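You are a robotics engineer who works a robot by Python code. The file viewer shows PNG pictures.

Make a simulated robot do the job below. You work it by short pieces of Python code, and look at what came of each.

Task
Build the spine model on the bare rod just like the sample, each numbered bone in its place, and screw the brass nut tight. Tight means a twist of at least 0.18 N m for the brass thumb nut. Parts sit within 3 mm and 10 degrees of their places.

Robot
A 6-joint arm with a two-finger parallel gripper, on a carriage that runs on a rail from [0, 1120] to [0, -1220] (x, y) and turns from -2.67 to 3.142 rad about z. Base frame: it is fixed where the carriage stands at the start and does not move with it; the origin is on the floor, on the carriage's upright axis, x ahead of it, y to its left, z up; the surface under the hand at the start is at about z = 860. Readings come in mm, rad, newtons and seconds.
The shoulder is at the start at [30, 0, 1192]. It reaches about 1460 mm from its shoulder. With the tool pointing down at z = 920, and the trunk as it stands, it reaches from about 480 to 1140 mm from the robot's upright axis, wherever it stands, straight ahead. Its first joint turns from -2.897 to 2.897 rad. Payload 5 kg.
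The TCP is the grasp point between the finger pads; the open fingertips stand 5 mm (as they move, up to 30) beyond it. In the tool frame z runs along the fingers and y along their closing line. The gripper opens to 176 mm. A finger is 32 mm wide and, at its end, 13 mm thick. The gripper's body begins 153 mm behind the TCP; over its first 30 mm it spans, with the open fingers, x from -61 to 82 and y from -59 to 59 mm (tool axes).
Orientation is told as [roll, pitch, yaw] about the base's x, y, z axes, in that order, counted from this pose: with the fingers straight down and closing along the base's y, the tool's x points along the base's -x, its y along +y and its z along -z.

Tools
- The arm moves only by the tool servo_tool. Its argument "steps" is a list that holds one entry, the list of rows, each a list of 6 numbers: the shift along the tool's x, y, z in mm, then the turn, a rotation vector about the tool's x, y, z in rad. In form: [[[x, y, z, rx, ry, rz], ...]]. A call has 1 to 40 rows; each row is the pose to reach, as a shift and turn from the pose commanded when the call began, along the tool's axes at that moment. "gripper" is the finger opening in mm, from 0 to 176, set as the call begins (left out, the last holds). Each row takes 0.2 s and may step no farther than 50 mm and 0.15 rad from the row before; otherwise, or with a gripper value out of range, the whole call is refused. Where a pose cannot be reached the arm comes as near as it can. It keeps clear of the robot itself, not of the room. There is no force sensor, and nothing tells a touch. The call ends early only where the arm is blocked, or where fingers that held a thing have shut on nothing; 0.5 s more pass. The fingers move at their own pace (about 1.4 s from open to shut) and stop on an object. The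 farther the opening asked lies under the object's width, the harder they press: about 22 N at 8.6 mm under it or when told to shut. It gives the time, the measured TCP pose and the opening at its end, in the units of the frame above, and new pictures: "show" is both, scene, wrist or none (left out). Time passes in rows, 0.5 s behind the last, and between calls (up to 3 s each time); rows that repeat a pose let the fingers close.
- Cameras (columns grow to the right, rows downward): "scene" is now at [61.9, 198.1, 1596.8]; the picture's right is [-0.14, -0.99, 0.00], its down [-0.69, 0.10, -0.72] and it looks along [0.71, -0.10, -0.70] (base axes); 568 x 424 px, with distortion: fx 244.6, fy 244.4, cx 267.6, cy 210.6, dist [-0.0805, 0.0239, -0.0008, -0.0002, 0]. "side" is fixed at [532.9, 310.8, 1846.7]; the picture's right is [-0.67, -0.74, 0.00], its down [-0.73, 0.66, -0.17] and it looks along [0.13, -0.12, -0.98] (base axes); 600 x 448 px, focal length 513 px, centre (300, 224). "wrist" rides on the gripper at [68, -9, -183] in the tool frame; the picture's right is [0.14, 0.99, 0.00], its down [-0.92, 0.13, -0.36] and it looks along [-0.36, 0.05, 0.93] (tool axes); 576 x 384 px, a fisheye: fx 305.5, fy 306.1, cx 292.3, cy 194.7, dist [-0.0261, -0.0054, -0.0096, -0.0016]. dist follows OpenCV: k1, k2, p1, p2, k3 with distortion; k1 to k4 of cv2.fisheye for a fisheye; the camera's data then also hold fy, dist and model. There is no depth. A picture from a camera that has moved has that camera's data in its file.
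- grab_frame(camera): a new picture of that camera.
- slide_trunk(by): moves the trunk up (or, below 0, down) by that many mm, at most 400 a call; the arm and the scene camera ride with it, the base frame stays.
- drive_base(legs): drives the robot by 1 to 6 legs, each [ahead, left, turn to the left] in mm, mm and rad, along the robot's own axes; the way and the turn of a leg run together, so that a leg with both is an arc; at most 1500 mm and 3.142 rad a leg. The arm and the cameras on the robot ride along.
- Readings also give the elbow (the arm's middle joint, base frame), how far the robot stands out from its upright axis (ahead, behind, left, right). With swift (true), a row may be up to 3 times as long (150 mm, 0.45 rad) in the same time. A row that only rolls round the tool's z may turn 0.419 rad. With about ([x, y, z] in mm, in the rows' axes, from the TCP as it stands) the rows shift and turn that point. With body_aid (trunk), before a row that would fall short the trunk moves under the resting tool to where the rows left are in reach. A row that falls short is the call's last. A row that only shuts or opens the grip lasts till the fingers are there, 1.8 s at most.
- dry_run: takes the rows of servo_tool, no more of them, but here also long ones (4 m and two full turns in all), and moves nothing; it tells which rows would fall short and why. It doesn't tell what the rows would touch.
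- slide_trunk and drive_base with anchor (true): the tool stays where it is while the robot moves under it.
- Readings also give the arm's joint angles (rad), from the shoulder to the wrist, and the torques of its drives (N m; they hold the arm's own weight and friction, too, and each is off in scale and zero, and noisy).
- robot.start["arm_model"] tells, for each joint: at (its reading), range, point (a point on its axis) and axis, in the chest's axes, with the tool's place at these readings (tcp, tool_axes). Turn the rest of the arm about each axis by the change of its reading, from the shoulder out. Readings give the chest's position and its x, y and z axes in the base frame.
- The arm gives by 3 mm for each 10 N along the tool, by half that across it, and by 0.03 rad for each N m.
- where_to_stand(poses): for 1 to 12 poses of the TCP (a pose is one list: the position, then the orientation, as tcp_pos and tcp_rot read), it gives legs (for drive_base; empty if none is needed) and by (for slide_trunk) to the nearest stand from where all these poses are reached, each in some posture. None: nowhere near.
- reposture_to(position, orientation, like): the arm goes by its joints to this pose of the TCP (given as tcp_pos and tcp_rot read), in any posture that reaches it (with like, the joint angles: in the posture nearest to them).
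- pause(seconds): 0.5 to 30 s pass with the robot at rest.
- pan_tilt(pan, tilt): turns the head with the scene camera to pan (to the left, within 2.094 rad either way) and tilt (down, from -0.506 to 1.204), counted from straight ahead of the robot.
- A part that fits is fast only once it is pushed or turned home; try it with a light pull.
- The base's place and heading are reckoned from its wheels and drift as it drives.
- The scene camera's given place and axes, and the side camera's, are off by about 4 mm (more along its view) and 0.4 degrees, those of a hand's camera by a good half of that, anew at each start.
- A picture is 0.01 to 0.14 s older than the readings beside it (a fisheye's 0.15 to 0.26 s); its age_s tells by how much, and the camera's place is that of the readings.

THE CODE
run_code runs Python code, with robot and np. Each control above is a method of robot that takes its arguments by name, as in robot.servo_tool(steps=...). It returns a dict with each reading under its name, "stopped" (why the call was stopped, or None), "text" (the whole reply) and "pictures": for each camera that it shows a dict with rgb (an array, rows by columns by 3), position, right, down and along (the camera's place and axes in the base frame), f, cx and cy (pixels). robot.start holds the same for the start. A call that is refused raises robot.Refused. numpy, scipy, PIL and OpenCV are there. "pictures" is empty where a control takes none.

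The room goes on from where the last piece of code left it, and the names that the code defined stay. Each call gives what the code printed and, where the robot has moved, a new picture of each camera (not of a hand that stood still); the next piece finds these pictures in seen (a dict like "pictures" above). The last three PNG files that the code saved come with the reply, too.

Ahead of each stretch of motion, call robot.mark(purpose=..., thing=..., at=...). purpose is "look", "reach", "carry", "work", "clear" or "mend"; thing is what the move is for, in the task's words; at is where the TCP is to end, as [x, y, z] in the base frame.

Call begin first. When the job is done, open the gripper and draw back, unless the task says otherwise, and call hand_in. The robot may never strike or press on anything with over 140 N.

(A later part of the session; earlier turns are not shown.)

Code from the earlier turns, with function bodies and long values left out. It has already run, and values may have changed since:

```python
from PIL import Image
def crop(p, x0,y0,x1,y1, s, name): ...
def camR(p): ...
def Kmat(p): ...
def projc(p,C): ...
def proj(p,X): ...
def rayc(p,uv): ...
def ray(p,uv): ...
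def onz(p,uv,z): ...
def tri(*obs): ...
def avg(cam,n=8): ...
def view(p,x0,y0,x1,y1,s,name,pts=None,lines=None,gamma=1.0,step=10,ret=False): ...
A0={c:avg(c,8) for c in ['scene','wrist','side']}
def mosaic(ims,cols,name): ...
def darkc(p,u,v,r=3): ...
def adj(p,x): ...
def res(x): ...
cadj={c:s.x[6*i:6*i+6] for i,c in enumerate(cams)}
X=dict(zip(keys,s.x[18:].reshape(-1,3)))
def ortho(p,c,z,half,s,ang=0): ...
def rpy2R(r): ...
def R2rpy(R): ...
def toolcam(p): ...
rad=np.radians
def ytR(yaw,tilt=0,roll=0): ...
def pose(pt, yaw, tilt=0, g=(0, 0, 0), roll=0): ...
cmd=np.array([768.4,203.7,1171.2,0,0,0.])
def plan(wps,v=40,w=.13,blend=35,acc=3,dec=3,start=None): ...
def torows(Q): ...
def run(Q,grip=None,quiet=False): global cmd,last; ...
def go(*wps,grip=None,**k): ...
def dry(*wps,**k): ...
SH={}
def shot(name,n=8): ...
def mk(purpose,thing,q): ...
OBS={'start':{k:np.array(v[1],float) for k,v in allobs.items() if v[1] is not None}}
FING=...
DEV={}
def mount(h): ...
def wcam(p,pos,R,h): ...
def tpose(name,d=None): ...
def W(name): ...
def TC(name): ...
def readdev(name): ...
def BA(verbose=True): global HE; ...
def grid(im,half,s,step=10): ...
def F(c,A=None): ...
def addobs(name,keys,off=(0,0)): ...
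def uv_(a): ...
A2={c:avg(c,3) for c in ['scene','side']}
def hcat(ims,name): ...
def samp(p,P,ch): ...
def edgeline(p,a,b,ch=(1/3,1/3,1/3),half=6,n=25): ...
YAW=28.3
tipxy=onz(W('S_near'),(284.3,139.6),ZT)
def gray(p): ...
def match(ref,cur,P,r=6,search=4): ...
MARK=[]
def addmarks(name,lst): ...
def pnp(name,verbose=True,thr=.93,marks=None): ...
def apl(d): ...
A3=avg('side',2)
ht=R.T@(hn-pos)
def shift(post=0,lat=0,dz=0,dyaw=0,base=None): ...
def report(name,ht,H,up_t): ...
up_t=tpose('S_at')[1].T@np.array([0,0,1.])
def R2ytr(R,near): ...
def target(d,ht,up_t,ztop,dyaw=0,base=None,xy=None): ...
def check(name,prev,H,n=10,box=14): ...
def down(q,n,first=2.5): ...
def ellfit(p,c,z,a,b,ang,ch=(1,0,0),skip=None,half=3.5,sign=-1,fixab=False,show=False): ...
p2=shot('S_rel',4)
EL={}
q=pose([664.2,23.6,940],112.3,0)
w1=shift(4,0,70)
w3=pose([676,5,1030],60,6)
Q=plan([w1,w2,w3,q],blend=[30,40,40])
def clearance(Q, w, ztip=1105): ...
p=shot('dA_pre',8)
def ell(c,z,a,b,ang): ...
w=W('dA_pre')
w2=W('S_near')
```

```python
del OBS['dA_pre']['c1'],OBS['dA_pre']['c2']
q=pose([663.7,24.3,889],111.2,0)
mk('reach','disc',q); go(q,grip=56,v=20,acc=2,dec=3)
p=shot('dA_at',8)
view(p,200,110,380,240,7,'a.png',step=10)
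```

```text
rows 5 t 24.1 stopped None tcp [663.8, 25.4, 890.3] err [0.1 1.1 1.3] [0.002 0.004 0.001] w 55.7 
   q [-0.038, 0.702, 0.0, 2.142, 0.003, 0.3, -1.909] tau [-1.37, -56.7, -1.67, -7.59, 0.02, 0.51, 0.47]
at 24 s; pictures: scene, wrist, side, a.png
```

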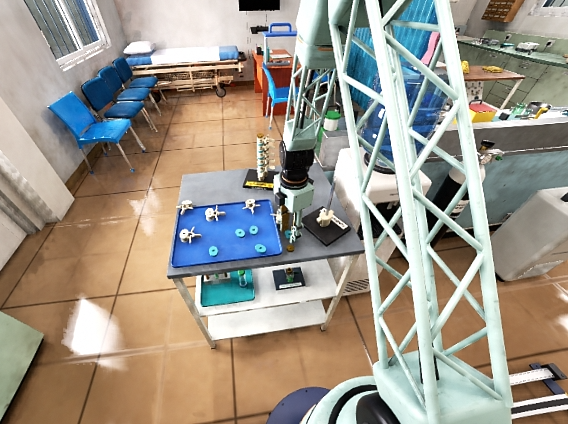

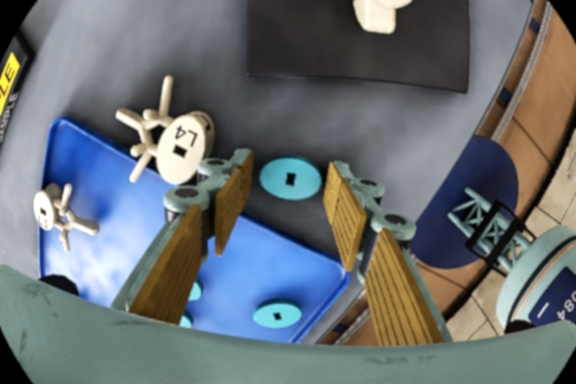

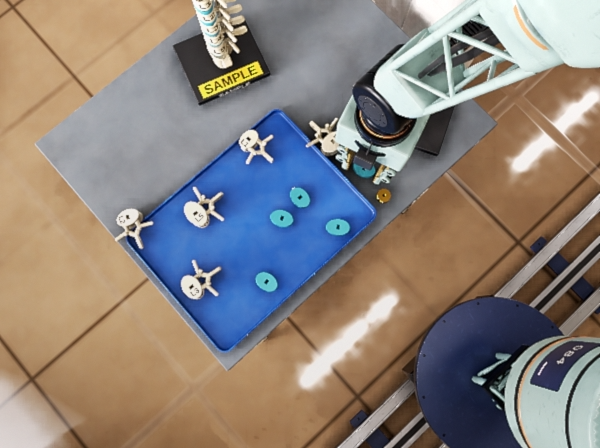

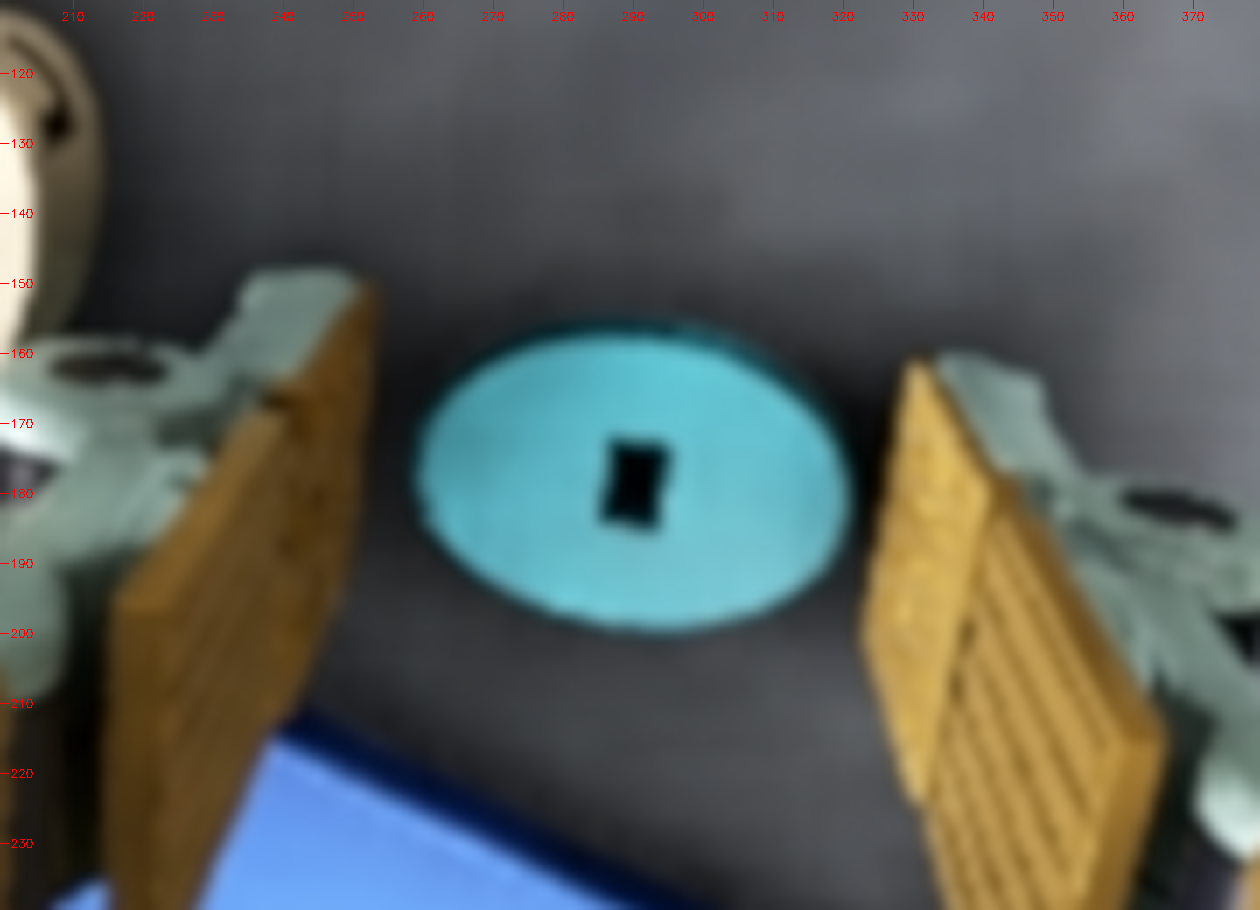

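```python
addobs('dA_at',['dA','L4','dB','L1'])
FING.append((55.7,[((254.3,150),16,-1),((250.3,190.5),-16,-1),((329.3,160.8),16,1),((322.3,201),-16,1)]))
BA(); print({k:X[k].round(1) for k in ['dA','dB','L4','L1']})
pos,R=tpose('dA_at'); d_t=R.T@(X['dA']-pos); print('disc top in tool',d_t, ellfit(W('dA_at'),X['dA'],X['dA'][2],22.5,16,22,ch=(0,1,0)))
if 22.5<d_t[2]<26.5:
    run([cmd],grip=32); p=shot('dA_grip',8); view(p,220,130,360,230,8,'a.png')
```

```text
dA_at dA [0.15 0.58]; dA_at L4 [1.12 1.02]; dA_at dB [ 0.05 -0.32]; dA_at L1 [1.21 0.44]; 
start dev [-0.09  0.25 -0.13] [ 0.2  0.1 -1.1] max px 0.77 c2
S_pre dev [-0.22  1.11  2.  ] [-0.9  1.   0.2] max px 0.19 L3
S_at dev [-0.54  0.4  -0.58] [-0.8 -1.9 -1.3] max px 0.14 L3
S_near dev [-1.18  1.12 -0.3 ] [ 3.2 -0.5 -2.8] max px 0.64 c2
dA_pre dev [ 0.22 -0.31 -0.11] [ 0.7 -1.  -0.2] max px 0.23 nut
dA_at dev [ 0.48 -0.24  1.17] [1.4 2.5 0.6] max px 0.15 L1
cost 61.688537512887414 HE [0.822 0.775 0.219] [-3.069 -0.417 -1.148] finger z [(175.8, np.float64(5.4)), (111.8, np.float64(24.1)), (102, np.float64(27.6)), (96, np.float64(28.3)), (55.7, np.float64(31.4))]
{'dA': array([663.4,  24.4, 863.7]), 'dB': array([610.7, 143.9, 868. ]), 'L4': array([741.5,  37.8, 881.4]), 'L1': array([856.6, 157.5, 881.6])}
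disc top in tool [-0.566  0.595 26.471] [663.265  24.629  22.418  15.68   20.865   0.073]
rows 1 t 24.9 stopped None tcp [663.6, 25.6, 890.5] err [-0.1  1.3  1.5] [0.001 0.002 0.004] w 45.9 
   q [-0.038, 0.702, 0.0, 2.142, 0.003, 0.3, -1.909] tau [-0.38, -55.52, -2.03, -7.58, 0.28, 0.28, 0.77]
at 25 s; pictures: scene, wrist, side, a.png
```

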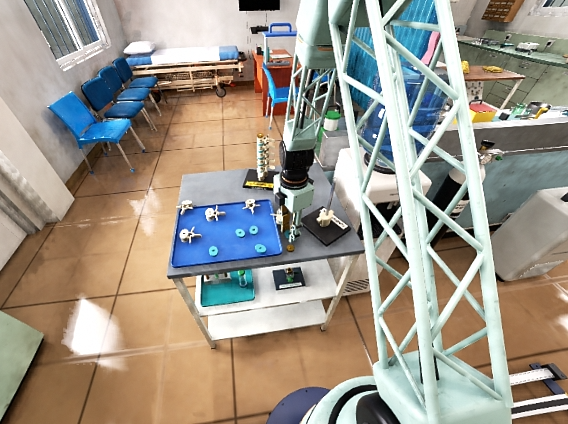

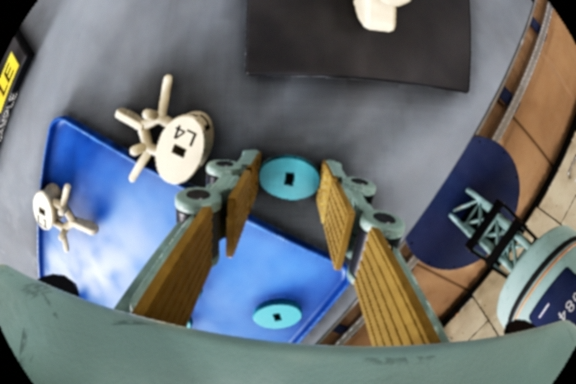

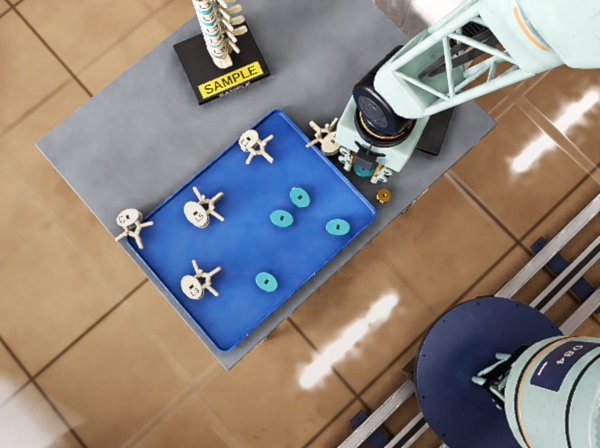

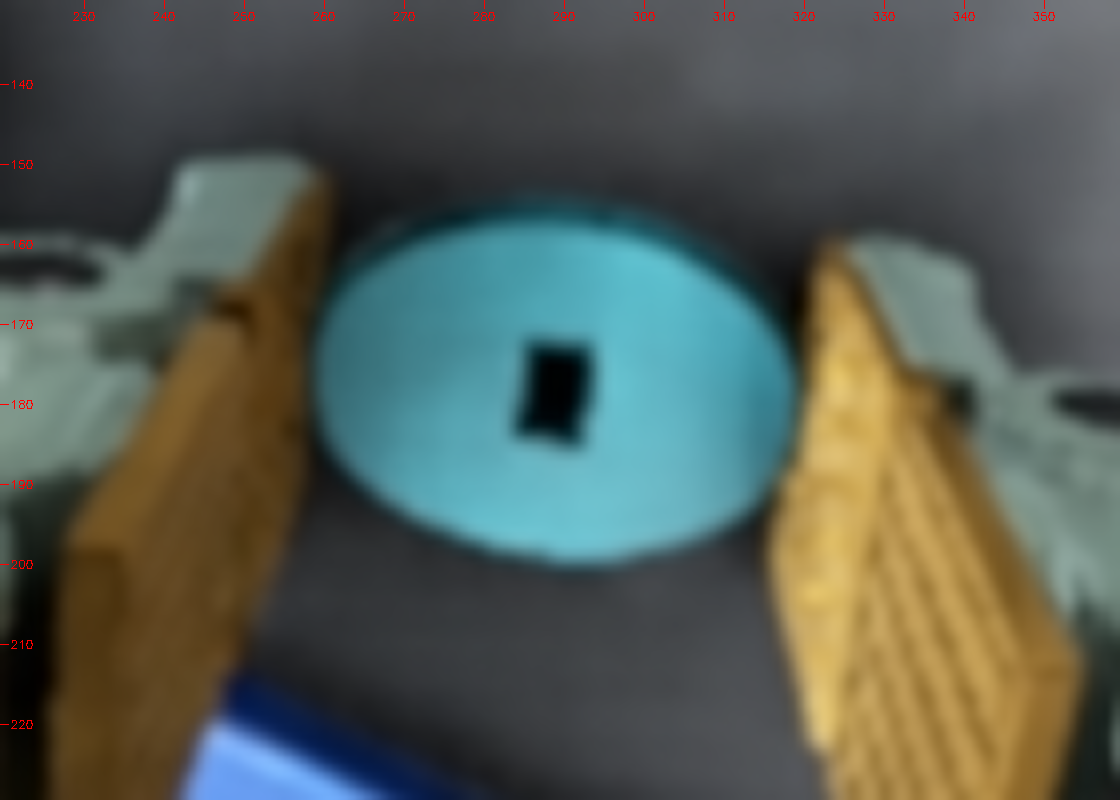

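```python
MARK[:]=[(n,uv,z+1 if z>800 else z) for n,uv,z in MARK]
for n in ['S_hov','S_hov2','S_in1','S_in2','S_mid']: pnp(n)
print(tri((W('S_near'),(284.8,139.8)),(W('S_mid'),(313.8,179.5)),(W('start'),(21,71.4)),(F('side'),(440.3,52.8))))
ZT=1103.
print(onz(W('S_near'),(284.8,139.8),ZT),onz(W('S_mid'),(313.8,179.5),ZT))
tipxy=(onz(W('S_near'),(284.8,139.8),ZT)+onz(W('S_mid'),(313.8,179.5),ZT))/2
DD=np.mean([DEV[n] for n in ['S_hov','S_in1','S_in2']],0)
ht=onz(TC('dA_grip'),darkc(SH['dA_grip'],289,178.5,10),26.4); up_t=np.array([0,0,-1.]); print(ht)
q=target(DD,ht,up_t,ZT+8+7,base=pose([0,0,0],YAW,0))
w1=shift(0,0,110); w1[3]=rad(100); w2=shift(0,60,22,base=q); w3=shift(0,0,22,base=q)
Q=plan([w1,w2,w3,q],blend=[40,40,14],dec=4); print(Q[:,:3].round(),clearance(Q,46))
mk('carry','disc',q); run(Q)
check('dA_hov','S_in2',8)
```

```text
S_hov dev [-0.09  0.04  1.03] [-4.1 -5.5 -0.2] n 18 med px 0.17 bad [(5, 0.6)]
S_hov2 dev [ 0.72 -0.26  1.71] [-4.7 -7.8  0.5] n 17 med px 0.13 bad []
S_in1 dev [0.26 0.79 0.24] [-4.9 -4.9  0.2] n 17 med px 0.16 bad [(19, 0.7)]
S_in2 dev [0.9  0.5  1.37] [-2.6 -3.1 -0.3] n 17 med px 0.14 bad [(19, 0.6)]
S_mid dev [ 0.92  0.49 -1.4 ] [-4.7 -0.9  0.3] n 13 med px 0.34 bad [(1, 0.6), (3, 0.7)]
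(array([ 687.249, -124.514, 1102.576]), [array([0.5, 0.8]), array([-0.8,  1.5]), array([ 0.5, -0.5]), array([ 0.9, -0.6])])
[ 686.915 -125.273 1103.   ] [ 686.824 -124.627 1103.   ]
[-0.497 -0.473 26.4  ]
[[ 664.   24.  898.]
 [ 664.   24.  920.]
 [ 664.   24.  955.]
 [ 663.   21.  992.]
 [ 663.   12. 1017.]
 [ 662.    3. 1036.]
 [ 662.   -7. 1053.]
 [ 661.  -17. 1070.]
 [ 660.  -26. 1086.]
 [ 660.  -36. 1103.]
 [ 659.  -46. 1120.]
 [ 659.  -56. 1137.]
 [ 660.  -70. 1153.]
 [ 671.  -97. 1165.]
 [ 683. -120. 1164.]
 [ 686. -125. 1150.]
 [ 686. -125. 1144.]] [ 50.  51.  59.  81.  98. 105.  89.  73.  58.  45.  42.  33.  28.  30.  33.  27.  24.]
rows 17 t 28.7 stopped None tcp [689.2, -126.7, 1144.5] err [ 3.35  -1.485  0.981] [-0.    -0.    -0.001] w 45.9 
   q [0.192, 0.41, 0.0, 1.923, 0.007, 0.813, -0.691] tau [-0.51, -49.69, -2.8, -14.04, -0.15, 0.66, 0.72]
dA_hov dev [ 1.71 -2.22  2.65] [ 2.7  1.5 -3.3] n 12 med px 0.21 bad [(3, 1.4)]
  top z 1119.8 bottom z 1111.8 rod-top [0.13 2.76] rod-bottom [0.15 2.69] tip px [292.3 172.3]
at 29 s; pictures: scene, wrist, side, a.png
```

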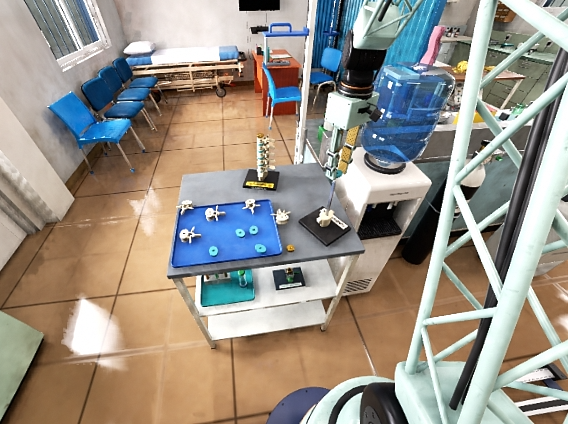

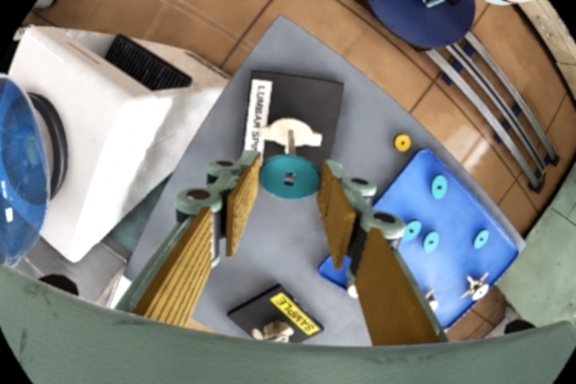

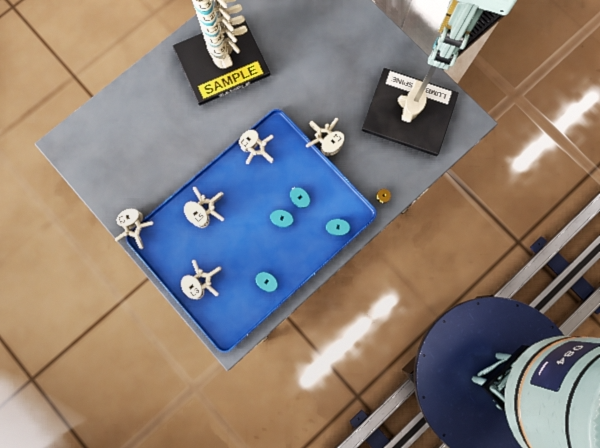

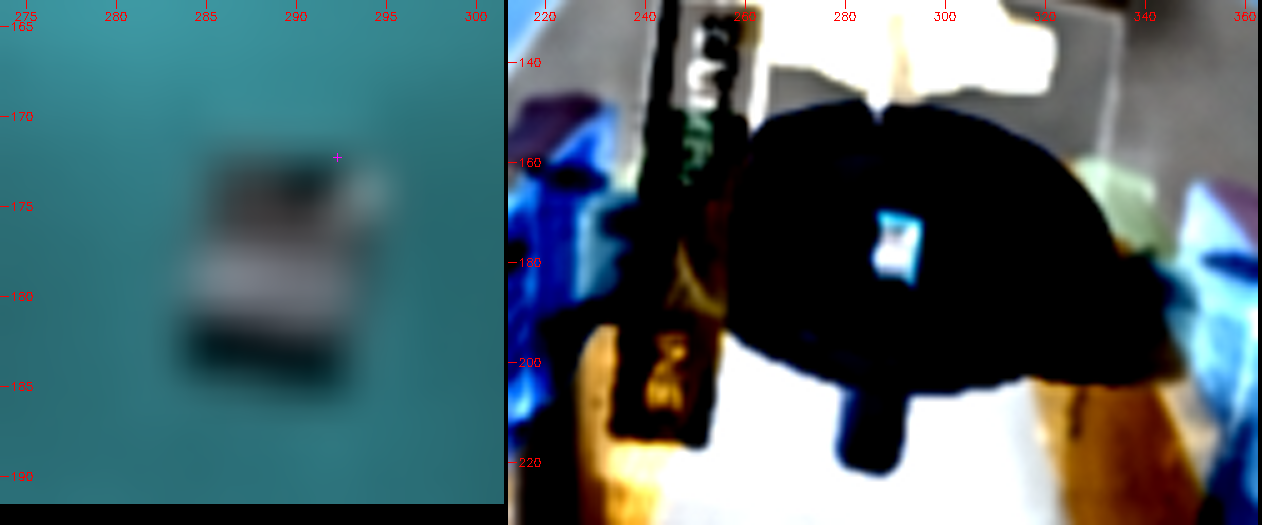

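```python
def standshift(n=2):
    A=avg('side',n); cur=adj(A,cadj['side']); rf=F('side',A2); out=[]
    for uv in [(362.5,129.5),(437.5,154),(389,72),(450,91),(447,103),(386,82)]:
        P=onz(rf,uv,870); m=match(rf,cur,P,r=4,search=3); out.append(np.r_[apl(onz(cur,m[0],870)-P),m[1]])
    return np.array(out).round(2)
print(standshift())
def rodlines(w,z0=930):
    return [proj(w,[[*(tipxy[:2]+a*uv_(YAW)+b*uv_(YAW+90)),z] for z in np.linspace(z0,1082,12)]) for a,b in [(-4.5,-2.5),(-4.5,2.5)]]
w=W('dA_hov')
print(ellfit(TC('dA_hov'),ht,ht[2],22.5,16,90,ch=(-1,1,0)),ellfit(TC('dA_grip'),ht,ht[2],22.5,16,90,ch=(-1,1,0)))
hcat([view(w,250,105,330,205,9,'',ret=True,lines=rodlines(w)),view(w,250,105,330,205,9,'',ret=True)],'a.png')
```

```text
[[ 0.25 -0.12  1.  ]
 [ 0.16  0.1   1.  ]
 [ 0.04 -0.    1.  ]
 [ 0.11 -0.03  1.  ]
 [-0.01  0.08  1.  ]
 [-0.01  0.07  1.  ]]
[ 0.341 -0.188 22.153 16.663 92.737  0.149] [-0.303 -0.407 22.361 16.475 92.084  0.166]
at 29 s; pictures: a.png
```

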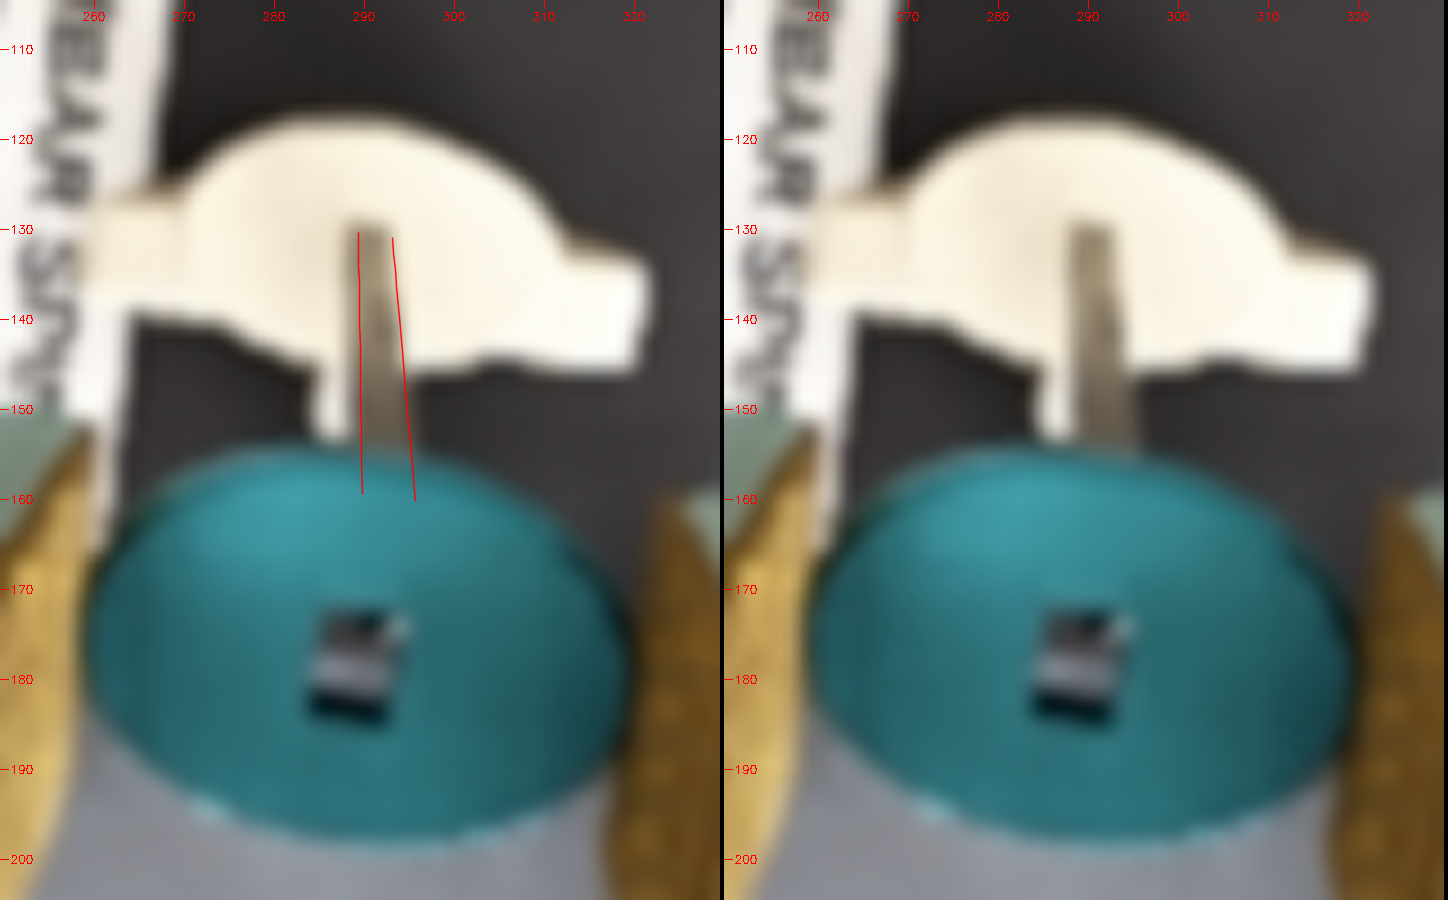

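```python
tipxy[:2]-=.3*uv_(YAW+90)
addmarks('dA_hov',[((253,79),870.3),((271,81),870.3),((260,95),870.3),((344,82),870),((402,143),865.5),((439,186),868),((481,238),868.5),((432,241),868.3),((477,290),885.5),((279,292),870.3),((321,330),870.3),((228,313),870),((297,310),870.3),((280,16),856),((242,38),0),((412,105),0),((447,93),12),((497,145),12),((536,186),20)])
def check(name,prev,H,n=10,rod=False):
    p=shot(name,n); DEV[name]=DEV[prev].copy() if prev else readdev(name)*.7; pnp(name); r=report(name,ht,H,up_t)
    c=proj(TC(name),ht)[0]; w=W(name)
    hcat([view(p,c[0]-14,c[1]-14,c[0]+14,c[1]+14,18,'',ret=True,step=5,pts=proj(w,tipxy)),view(p,c[0]-65,c[1]-60,c[0]+65,c[1]+90,4,'',ret=True,step=20,lines=rodlines(w) if rod else None)],'a.png')
    return r
q=target(DEV['dA_hov'],ht,up_t,ZT+8+2.5,dyaw=1.3); print(q-cmd)
down(q,2,3)
check('dA_hov2','dA_hov',8,rod=True)
```

```text
[-1.21   2.387 -6.271  0.023 -0.002  0.009]
rows 2 t 29.5 stopped None tcp [686.6, -124.7, 1137.6] err [ 1.96  -1.872  0.352] [-0.001 -0.002 -0.001] w 45.9 
   q [0.185, 0.41, 0.0, 1.941, -0.005, 0.785, -0.698] tau [-3.41, -48.55, -3.16, -12.21, -0.26, 0.17, 0.68]
dA_hov2 dev [ 1.34 -1.1   0.2 ] [-5.3 -5.5 -2.1] n 31 med px 0.18 bad [(3, 1.2), (25, 0.6), (37, 0.6), (38, 3.5)]
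  top z 1111.1 bottom z 1103.1 rod-top [-0.27 -0.88] rod-bottom [-0.29 -0.8 ] tip px [287.9 174.5]
at 29 s; pictures: scene, wrist, side, a.png
```

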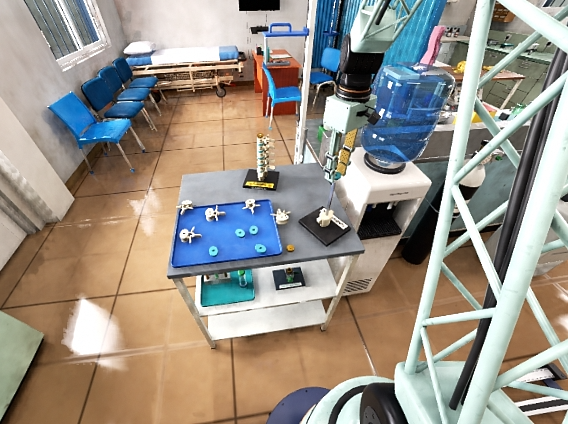

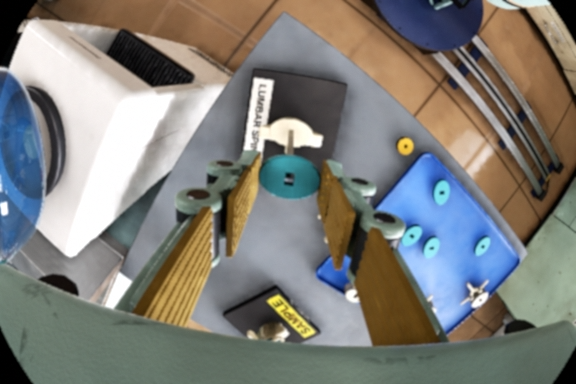

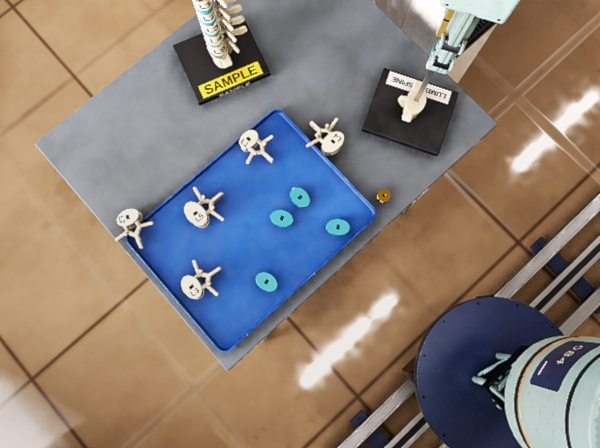

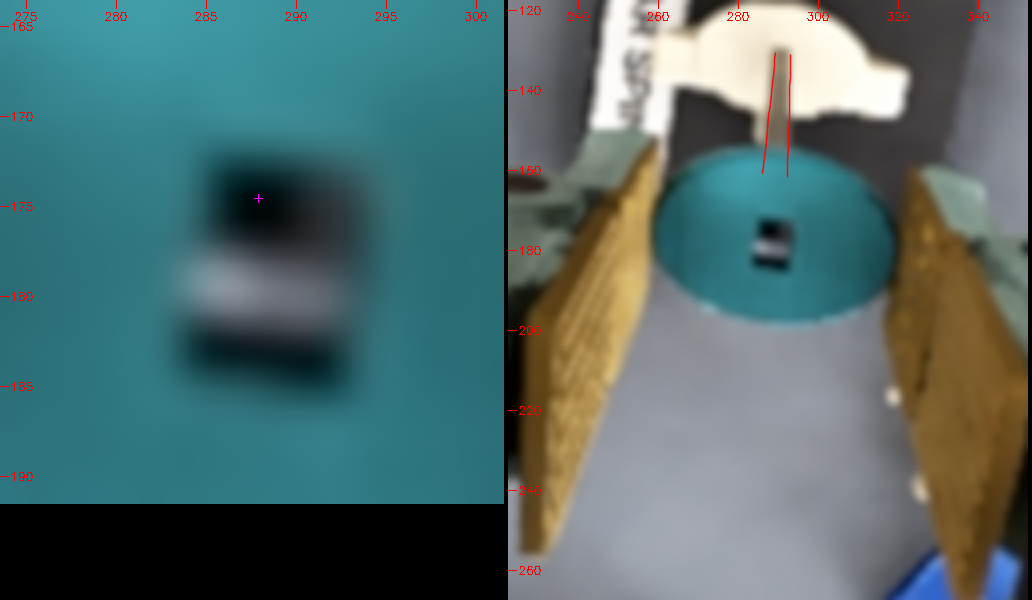

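```python
MARK[:]=[m for i,m in enumerate(MARK) if i not in (3,38)]
down(shift(-.2,-.5,-13),3,2)
check('dA_in','dA_hov2',8,rod=True)
```

```text
rows 3 t 30.4 stopped None tcp [685.2, -123.9, 1124.2] err [ 0.499 -0.537 -0.048] [-0.003 -0.003 -0.001] w 45.9 
   q [0.183, 0.422, 0.0, 1.957, -0.005, 0.757, -0.696] tau [-3.02, -48.37, -3.28, -12.93, 0.53, 1.54, 0.58]
dA_in dev [ 0.83 -0.66  2.65] [-5.9 -5.6 -3.1] n 29 med px 0.18 bad [(24, 0.5)]
  top z 1100.5 bottom z 1092.5 rod-top [ 0.18 -1.  ] rod-bottom [ 0.16 -0.91] tip px [287.3 179.5]
at 30 s; pictures: scene, wrist, side, a.png
```

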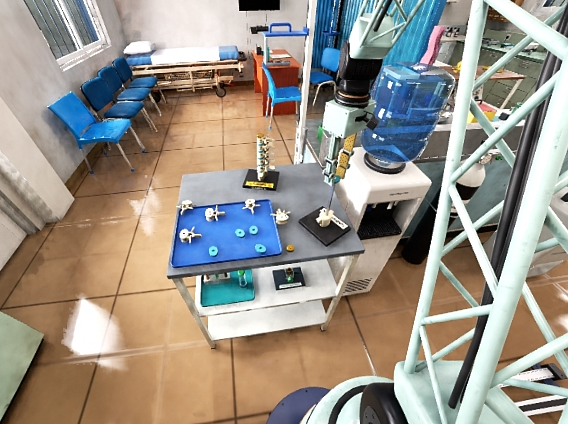

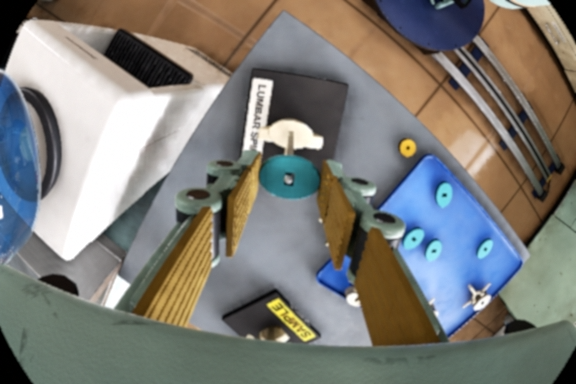

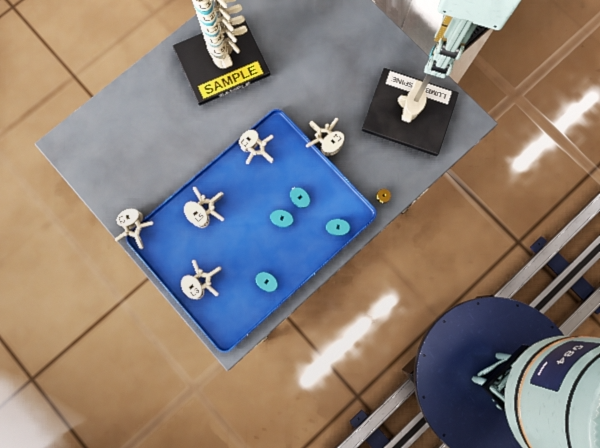

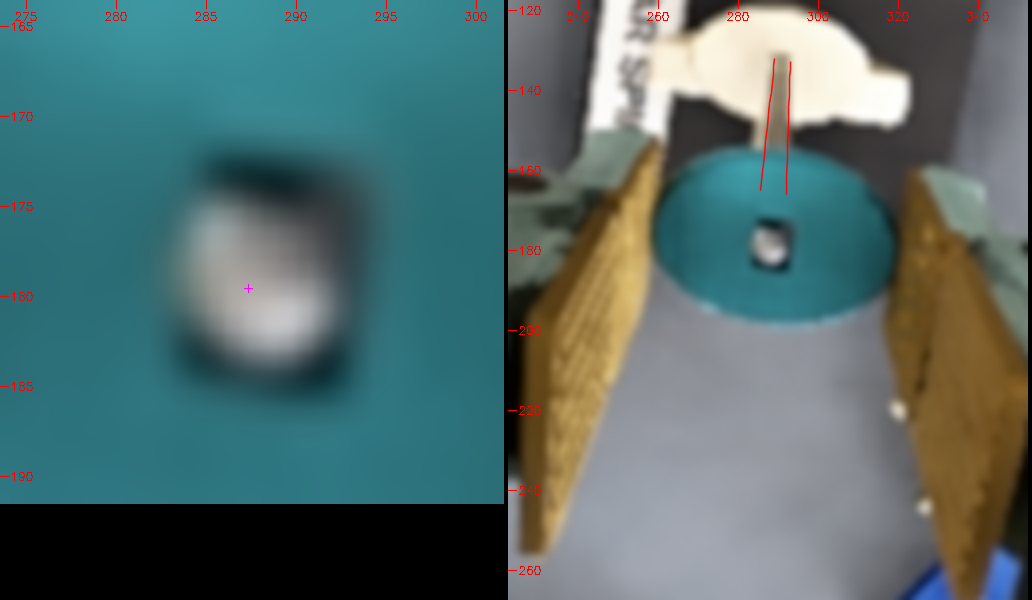

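```python
def discfit(n): return ellfit(TC(n),ht,ht[2],22.5,16,90,ch=(-1,1,0),skip=lambda t:(abs(t-90)<25)|(abs(t-270)<25))
down(shift(.1,-.8,-28),5,2)
check('dA_in2','dA_in',8,n=6,rod=True)
a,b=discfit('dA_in'),discfit('dA_in2'); print(a,b)
if np.abs(a-b)[:4].max()<.7:
    dm=(DEV['dA_in2']*2+DEV['dA_in'])/3; dm[2]=0
    q=target(dm,ht,up_t,935); print(q-cmd); mk('carry','disc',q); go(q,v=30,acc=2,dec=3)
    check('dA_seat','dA_in2',8,n=6); print(discfit('dA_seat'))
```

```text
rows 5 t 31.7 stopped None tcp [686.6, -124.0, 1098.0] err [1.431 0.02  1.752] [-0.002 -0.007 -0.002] w 45.9 
   q [0.185, 0.45, 0.0, 1.979, -0.005, 0.703, -0.698] tau [-2.44, -49.77, -2.25, -8.83, -0.02, 3.06, 0.67]
dA_in2 dev [ 0.49 -0.81  4.29] [-3.7 -9.9 -3. ] n 28 med px 0.23 bad [(36, 1.3)]
  top z 1074.1 bottom z 1066.1 rod-top [ 0.31 -0.23] rod-bottom [ 0.26 -0.14] tip px [287.4 193.3]
[ 0.229 -0.207 22.082 16.866 92.705  0.118] [ 0.189 -0.215 22.114 16.994 93.147  0.118]
[   0.573   -0.268 -134.848   -0.       0.005   -0.011]
rows 7 t 33.5 stopped None tcp [685.6, -125.3, 961.6] err [-0.141 -1.012  0.2  ] [-0.007 -0.006 -0.002] w 45.5 
   q [0.185, 0.62, 0.0, 2.051, -0.01, 0.471, -0.689] tau [-6.85, -53.45, -2.5, -6.76, 1.12, 2.63, 0.67]
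dA_seat dev [-0.93 -1.6   1.54] [ -9.6 -15.8  -3.1] n 19 med px 0.28 bad [(0, 0.9), (1, 0.7), (8, 0.7), (24, 1.0)]
  top z 936.5 bottom z 928.5 rod-top [1.64 0.22] rod-bottom [1.61 0.29] tip px [278.6 391.8]
[-1.668 -0.13  22.265 17.134 98.309  0.081]
at 33 s; pictures: scene, wrist, side, a.png
```

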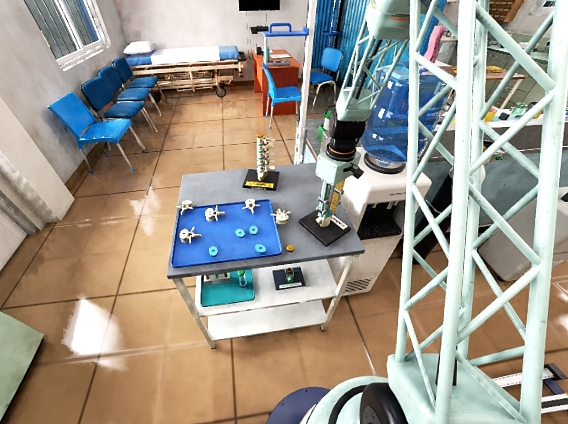

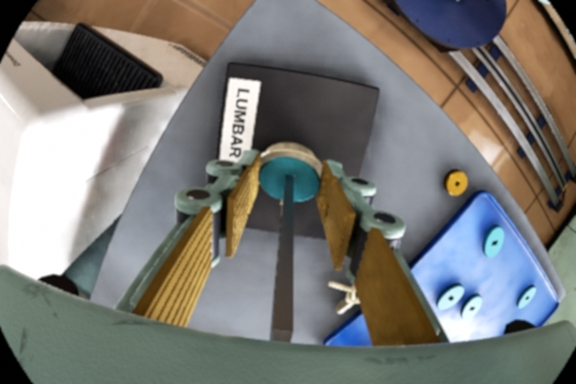

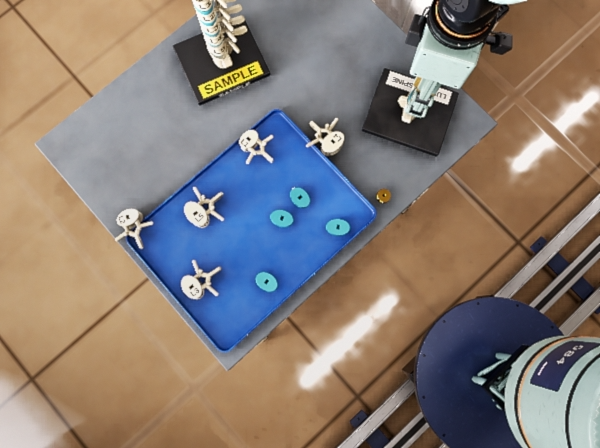

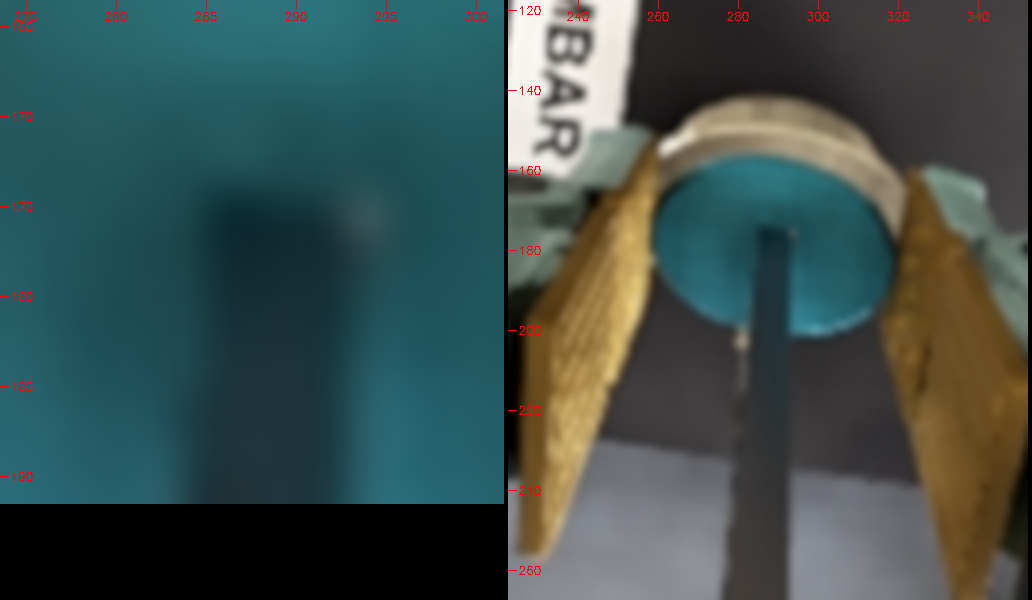

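```python
mk('clear','disc',cmd); run([cmd],grip=72)
p=shot('dA_rel',6); DEV['dA_rel']=DEV['dA_seat'].copy(); pnp('dA_rel')
for n in ['S_seat','S_rel']: DEV[n]=DEV['S_mid'].copy(); pnp(n)
print(standshift())
view(p,220,110,360,240,7,'a.png')
addobs('S_at',[]); 
mosaic([grid(ortho(W('start'),X[k],X[k][2],75,3.2,rad(a+90)),75,3.2) for k,a in [('L5',-95),('L4',5),('L3',-95),('L1',185)]]+[grid(ortho(W('S_pre'),X[k],X[k][2],75,3.2,rad(a+90)),75,3.2) for k,a in [('L2',165),('L3',-95)]],3,'b.png')
for k,a in [('L5',-95),('L4',5),('L3',-95),('L1',185),('L2',165)]:
    for w in [W('start' if k!='L2' else 'S_pre'),F('side',A3)]: print(k,ellfit(w,X[k],X[k][2],25,17,a+90,ch=(1,0,0),half=4.5))
```

```text
rows 1 t 34.2 stopped None tcp [682.3, -121.8, 961.8] err [-3.441  2.488  0.4  ] [-0.001  0.002 -0.001] w 72.2 
   q [0.187, 0.621, 0.0, 2.051, 0.007, 0.478, -0.707] tau [0.28, -55.05, -2.23, -9.91, -0.16, 0.71, 0.74]
dA_rel dev [-3.44  1.58 -1.04] [-1.4 -3.5 -2.7] n 19 med px 0.3 bad [(0, 0.9), (1, 0.5), (18, 1.0), (19, 0.6), (24, 0.6), (37, 0.7), (38, 0.6)]
S_seat dev [ 0.82 -0.06 -2.4 ] [-2.  -5.5 -0.9] n 10 med px 0.38 bad [(0, 0.9), (1, 0.8), (22, 0.6), (24, 1.5)]
S_rel dev [ 0.8  -0.52 -2.18] [-1.8 -7.9 -0.5] n 10 med px 0.37 bad [(0, 0.9), (1, 0.7), (3, 0.5), (24, 1.5)]
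[[ 0.11  0.07  1.  ]
 [ 0.27  0.76  1.  ]
 [-0.52 -0.09  1.  ]
 [ 0.23  1.3   0.88]
 [-0.57  0.7   1.  ]
 [-0.43  0.4   1.  ]]

Traceback (most recent call last):
  File "code35", line 10, in <module>
    for w in [W('start' if k!='L2' else 'S_pre'),F('side',A3)]: print(k,ellfit(w,X[k],X[k][2],25,17,a+90,ch=(1,0,0),half=4.5))
                                                 ~^^^^^^^^^^^
  File "code10", line 2, in F
    def F(c,A=None): return adj((A or A0)[c],cadj[c])
                                ~~~~~~~~~^^^
KeyError: 'side'
at 34 s; pictures: scene, wrist, side, a.png, b.png
```

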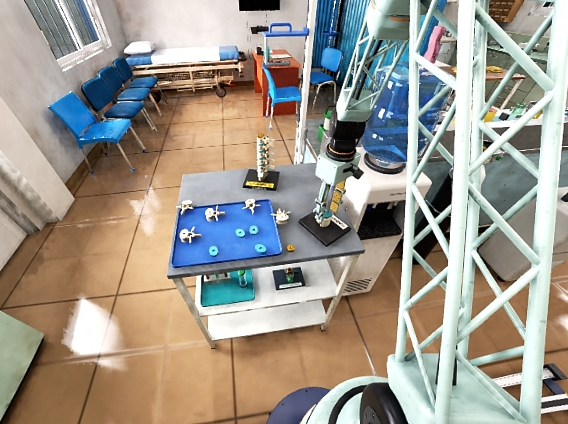

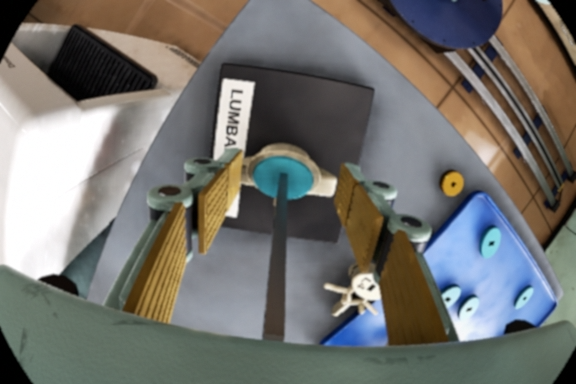

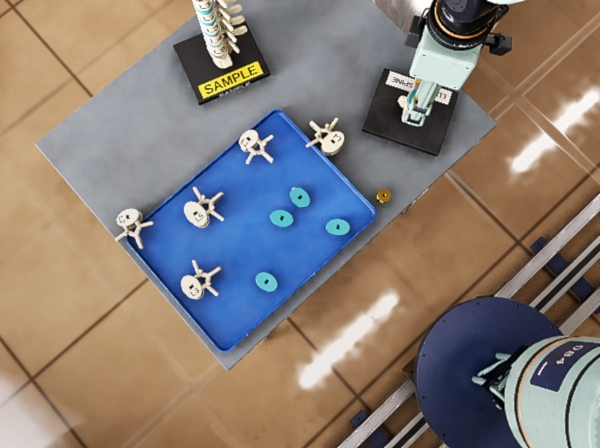

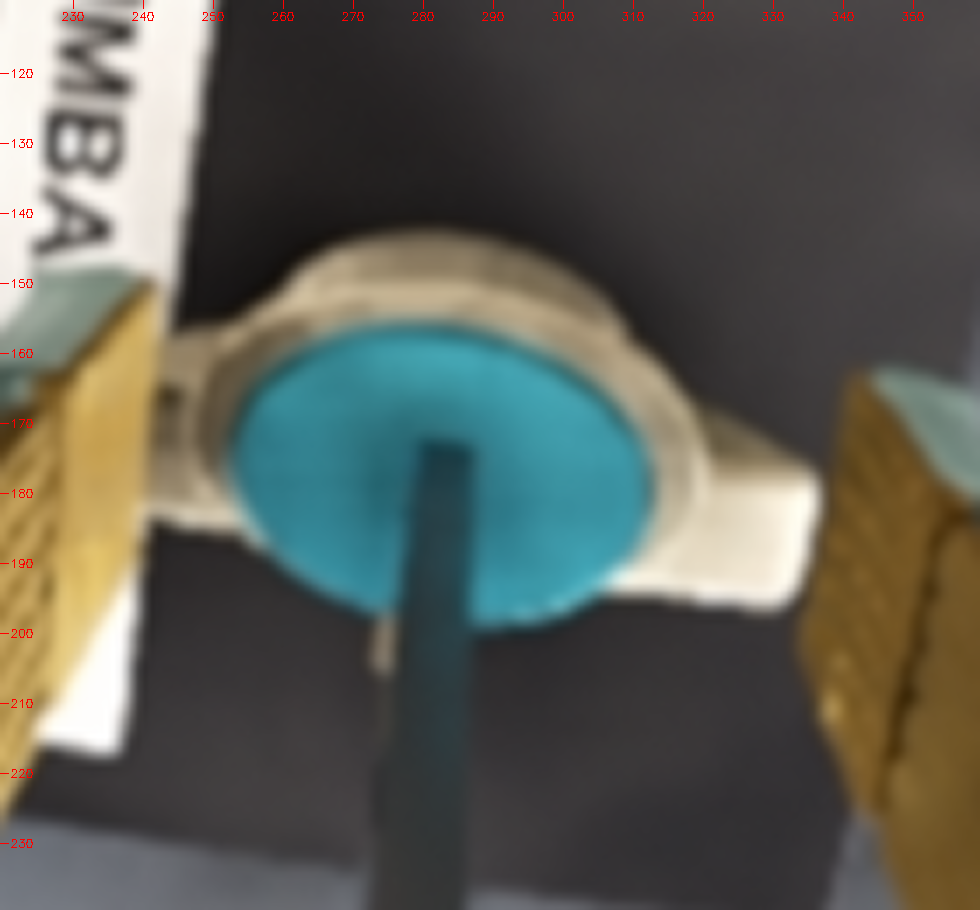

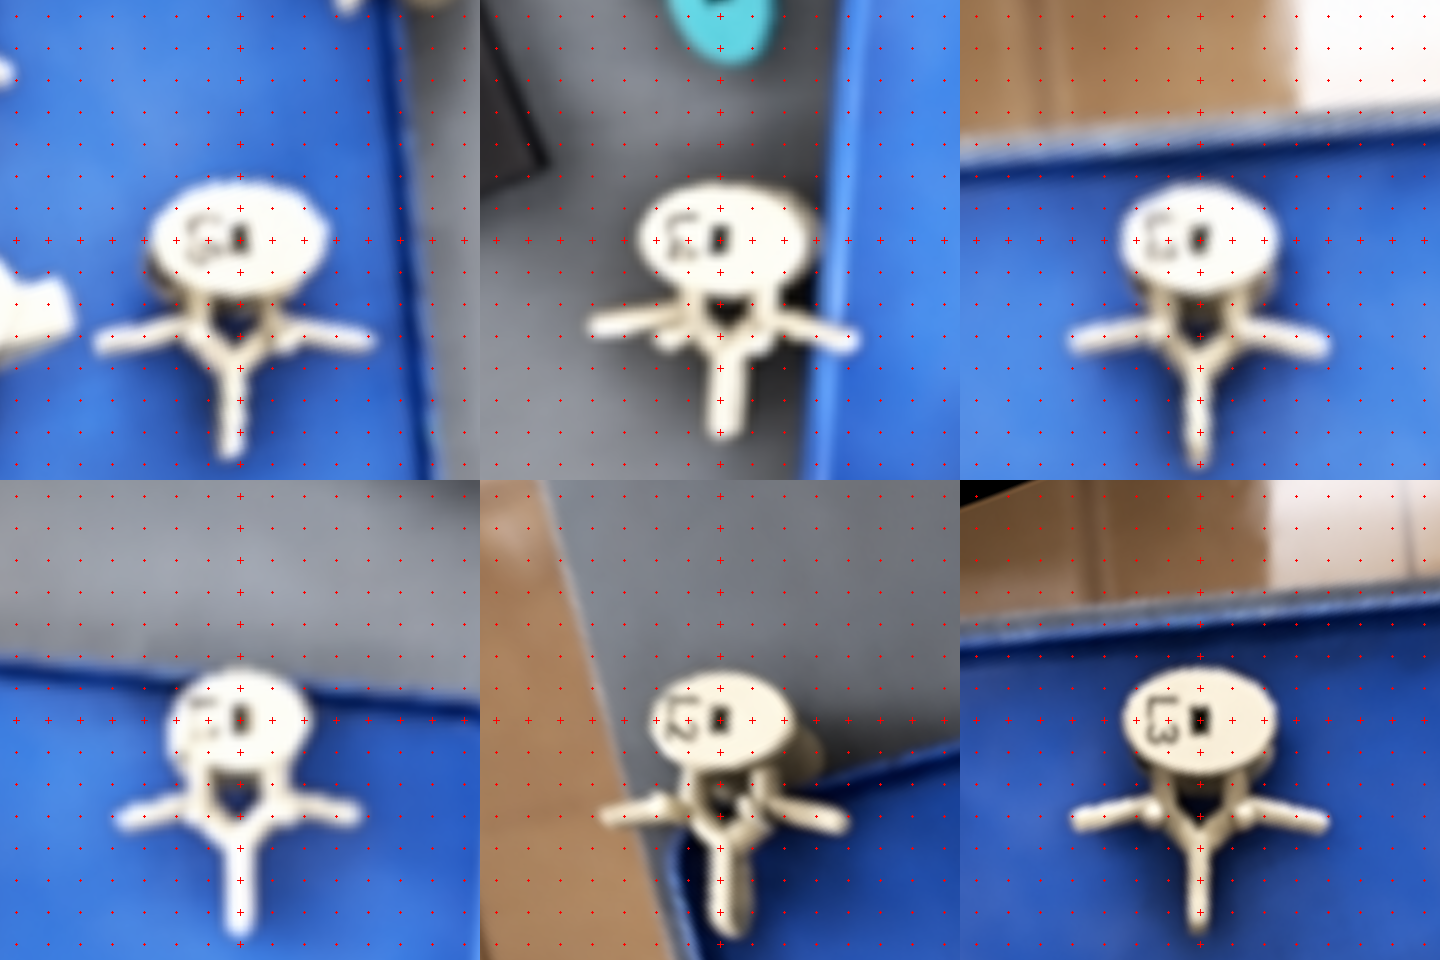

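```python
sd=adj(A3,cadj['side'])
for k,a in [('L5',-95),('L4',5),('L3',-95),('L1',185),('L2',165)]:
    for w in [W('start' if k!='L2' else 'S_pre'),sd]: print(k,ellfit(w,X[k],X[k][2],25,17,a+90,ch=(1,0,0),half=4.5))
def leave(q,up=45,out=50,over=55):
    w1=shift(6,-2,up*.6); w2=shift(out,8,up); w3=q.copy(); w3[2]+=over; w3[3]=q[3]+(w2[3]-q[3])*.06
    return plan([w1,w2,w3,q],blend=[20,25,45],dec=4)
q=pose([811.3,331,945],-96.5,0)
Q=leave(q); print(clearance(Q,72)); assert clearance(Q,72).min()>8
mk('reach','L5',q); run(Q)
p=shot('L5_pre',8); DEV['L5_pre']=readdev('L5_pre')*.6
def bone(name,k,ang,c=None):
    w=W(name); c=X[k] if c is None else c
    u=darkc(w,*darkc(w,*proj(w,c)[0],7),7); h=onz(w,u,c[2])
    e=ellfit(w,h,c[2],25,17,ang+90,ch=(1,0,0),half=4.5,skip=lambda t:(t>215)&(t<325))
    print(k,'hole',h,'ellipse',e)
    Image.fromarray(grid(ortho(w,h,c[2],75,6,rad(e[4])),75,6)).save('a.png'); return h,e
h,e=bone('L5_pre','L5',-96.5)
print(standshift())
```

```text
L5 [812.347 331.766  27.479  18.088  -4.661   0.197]
L5 [810.6   331.151  27.493  18.011  -2.21    0.176]
L4 [741.566  39.305  26.519  17.72   90.724   0.154]
L4 [741.553  38.337  25.988  17.575  90.629   0.17 ]
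L3 [708.999 426.407  24.561  17.062  -5.196   0.164]
L3 [709.151 426.435  24.399  16.938  -6.587   0.143]
L1 [855.994 157.65   22.325  15.744 276.475   0.136]
L1 [856.202 157.504  21.758  15.689 276.149   0.159]
L2 [892.04  431.507  21.942  15.064  78.206   0.136]
L2 [891.895 431.995  22.461  15.448 257.226   0.204]
[ 18.  22.  27.  44.  50.  64.  85. 111. 140. 167. 192. 215. 235. 258. 283. 310. 339. 369. 394. 403. 405. 406.]
rows 22 t 39.1 stopped None tcp [813.6, 329.6, 945.8] err [ 2.3 -1.4  0.8] [-0.002  0.004  0.   ] w 72.2 
   q [-0.398, 0.822, 0.0, 1.599, 0.0, 0.724, 2.084] tau [-2.21, -69.52, -2.25, -12.16, -0.18, 0.42, 0.83]
L5 hole [811.463 329.469 886.342] ellipse [811.69  331.615  27.131  21.324  -1.019   0.115]
[[  9.66 -13.76   0.42]
 [-21.72  -0.98   0.87]
 [ -0.71   0.02   1.  ]
 [ 16.21  -8.88   0.5 ]
 [ 22.76 -16.42   0.96]
 [ -0.72   0.28   0.99]]
at 39 s; pictures: scene, wrist, side, a.png
```

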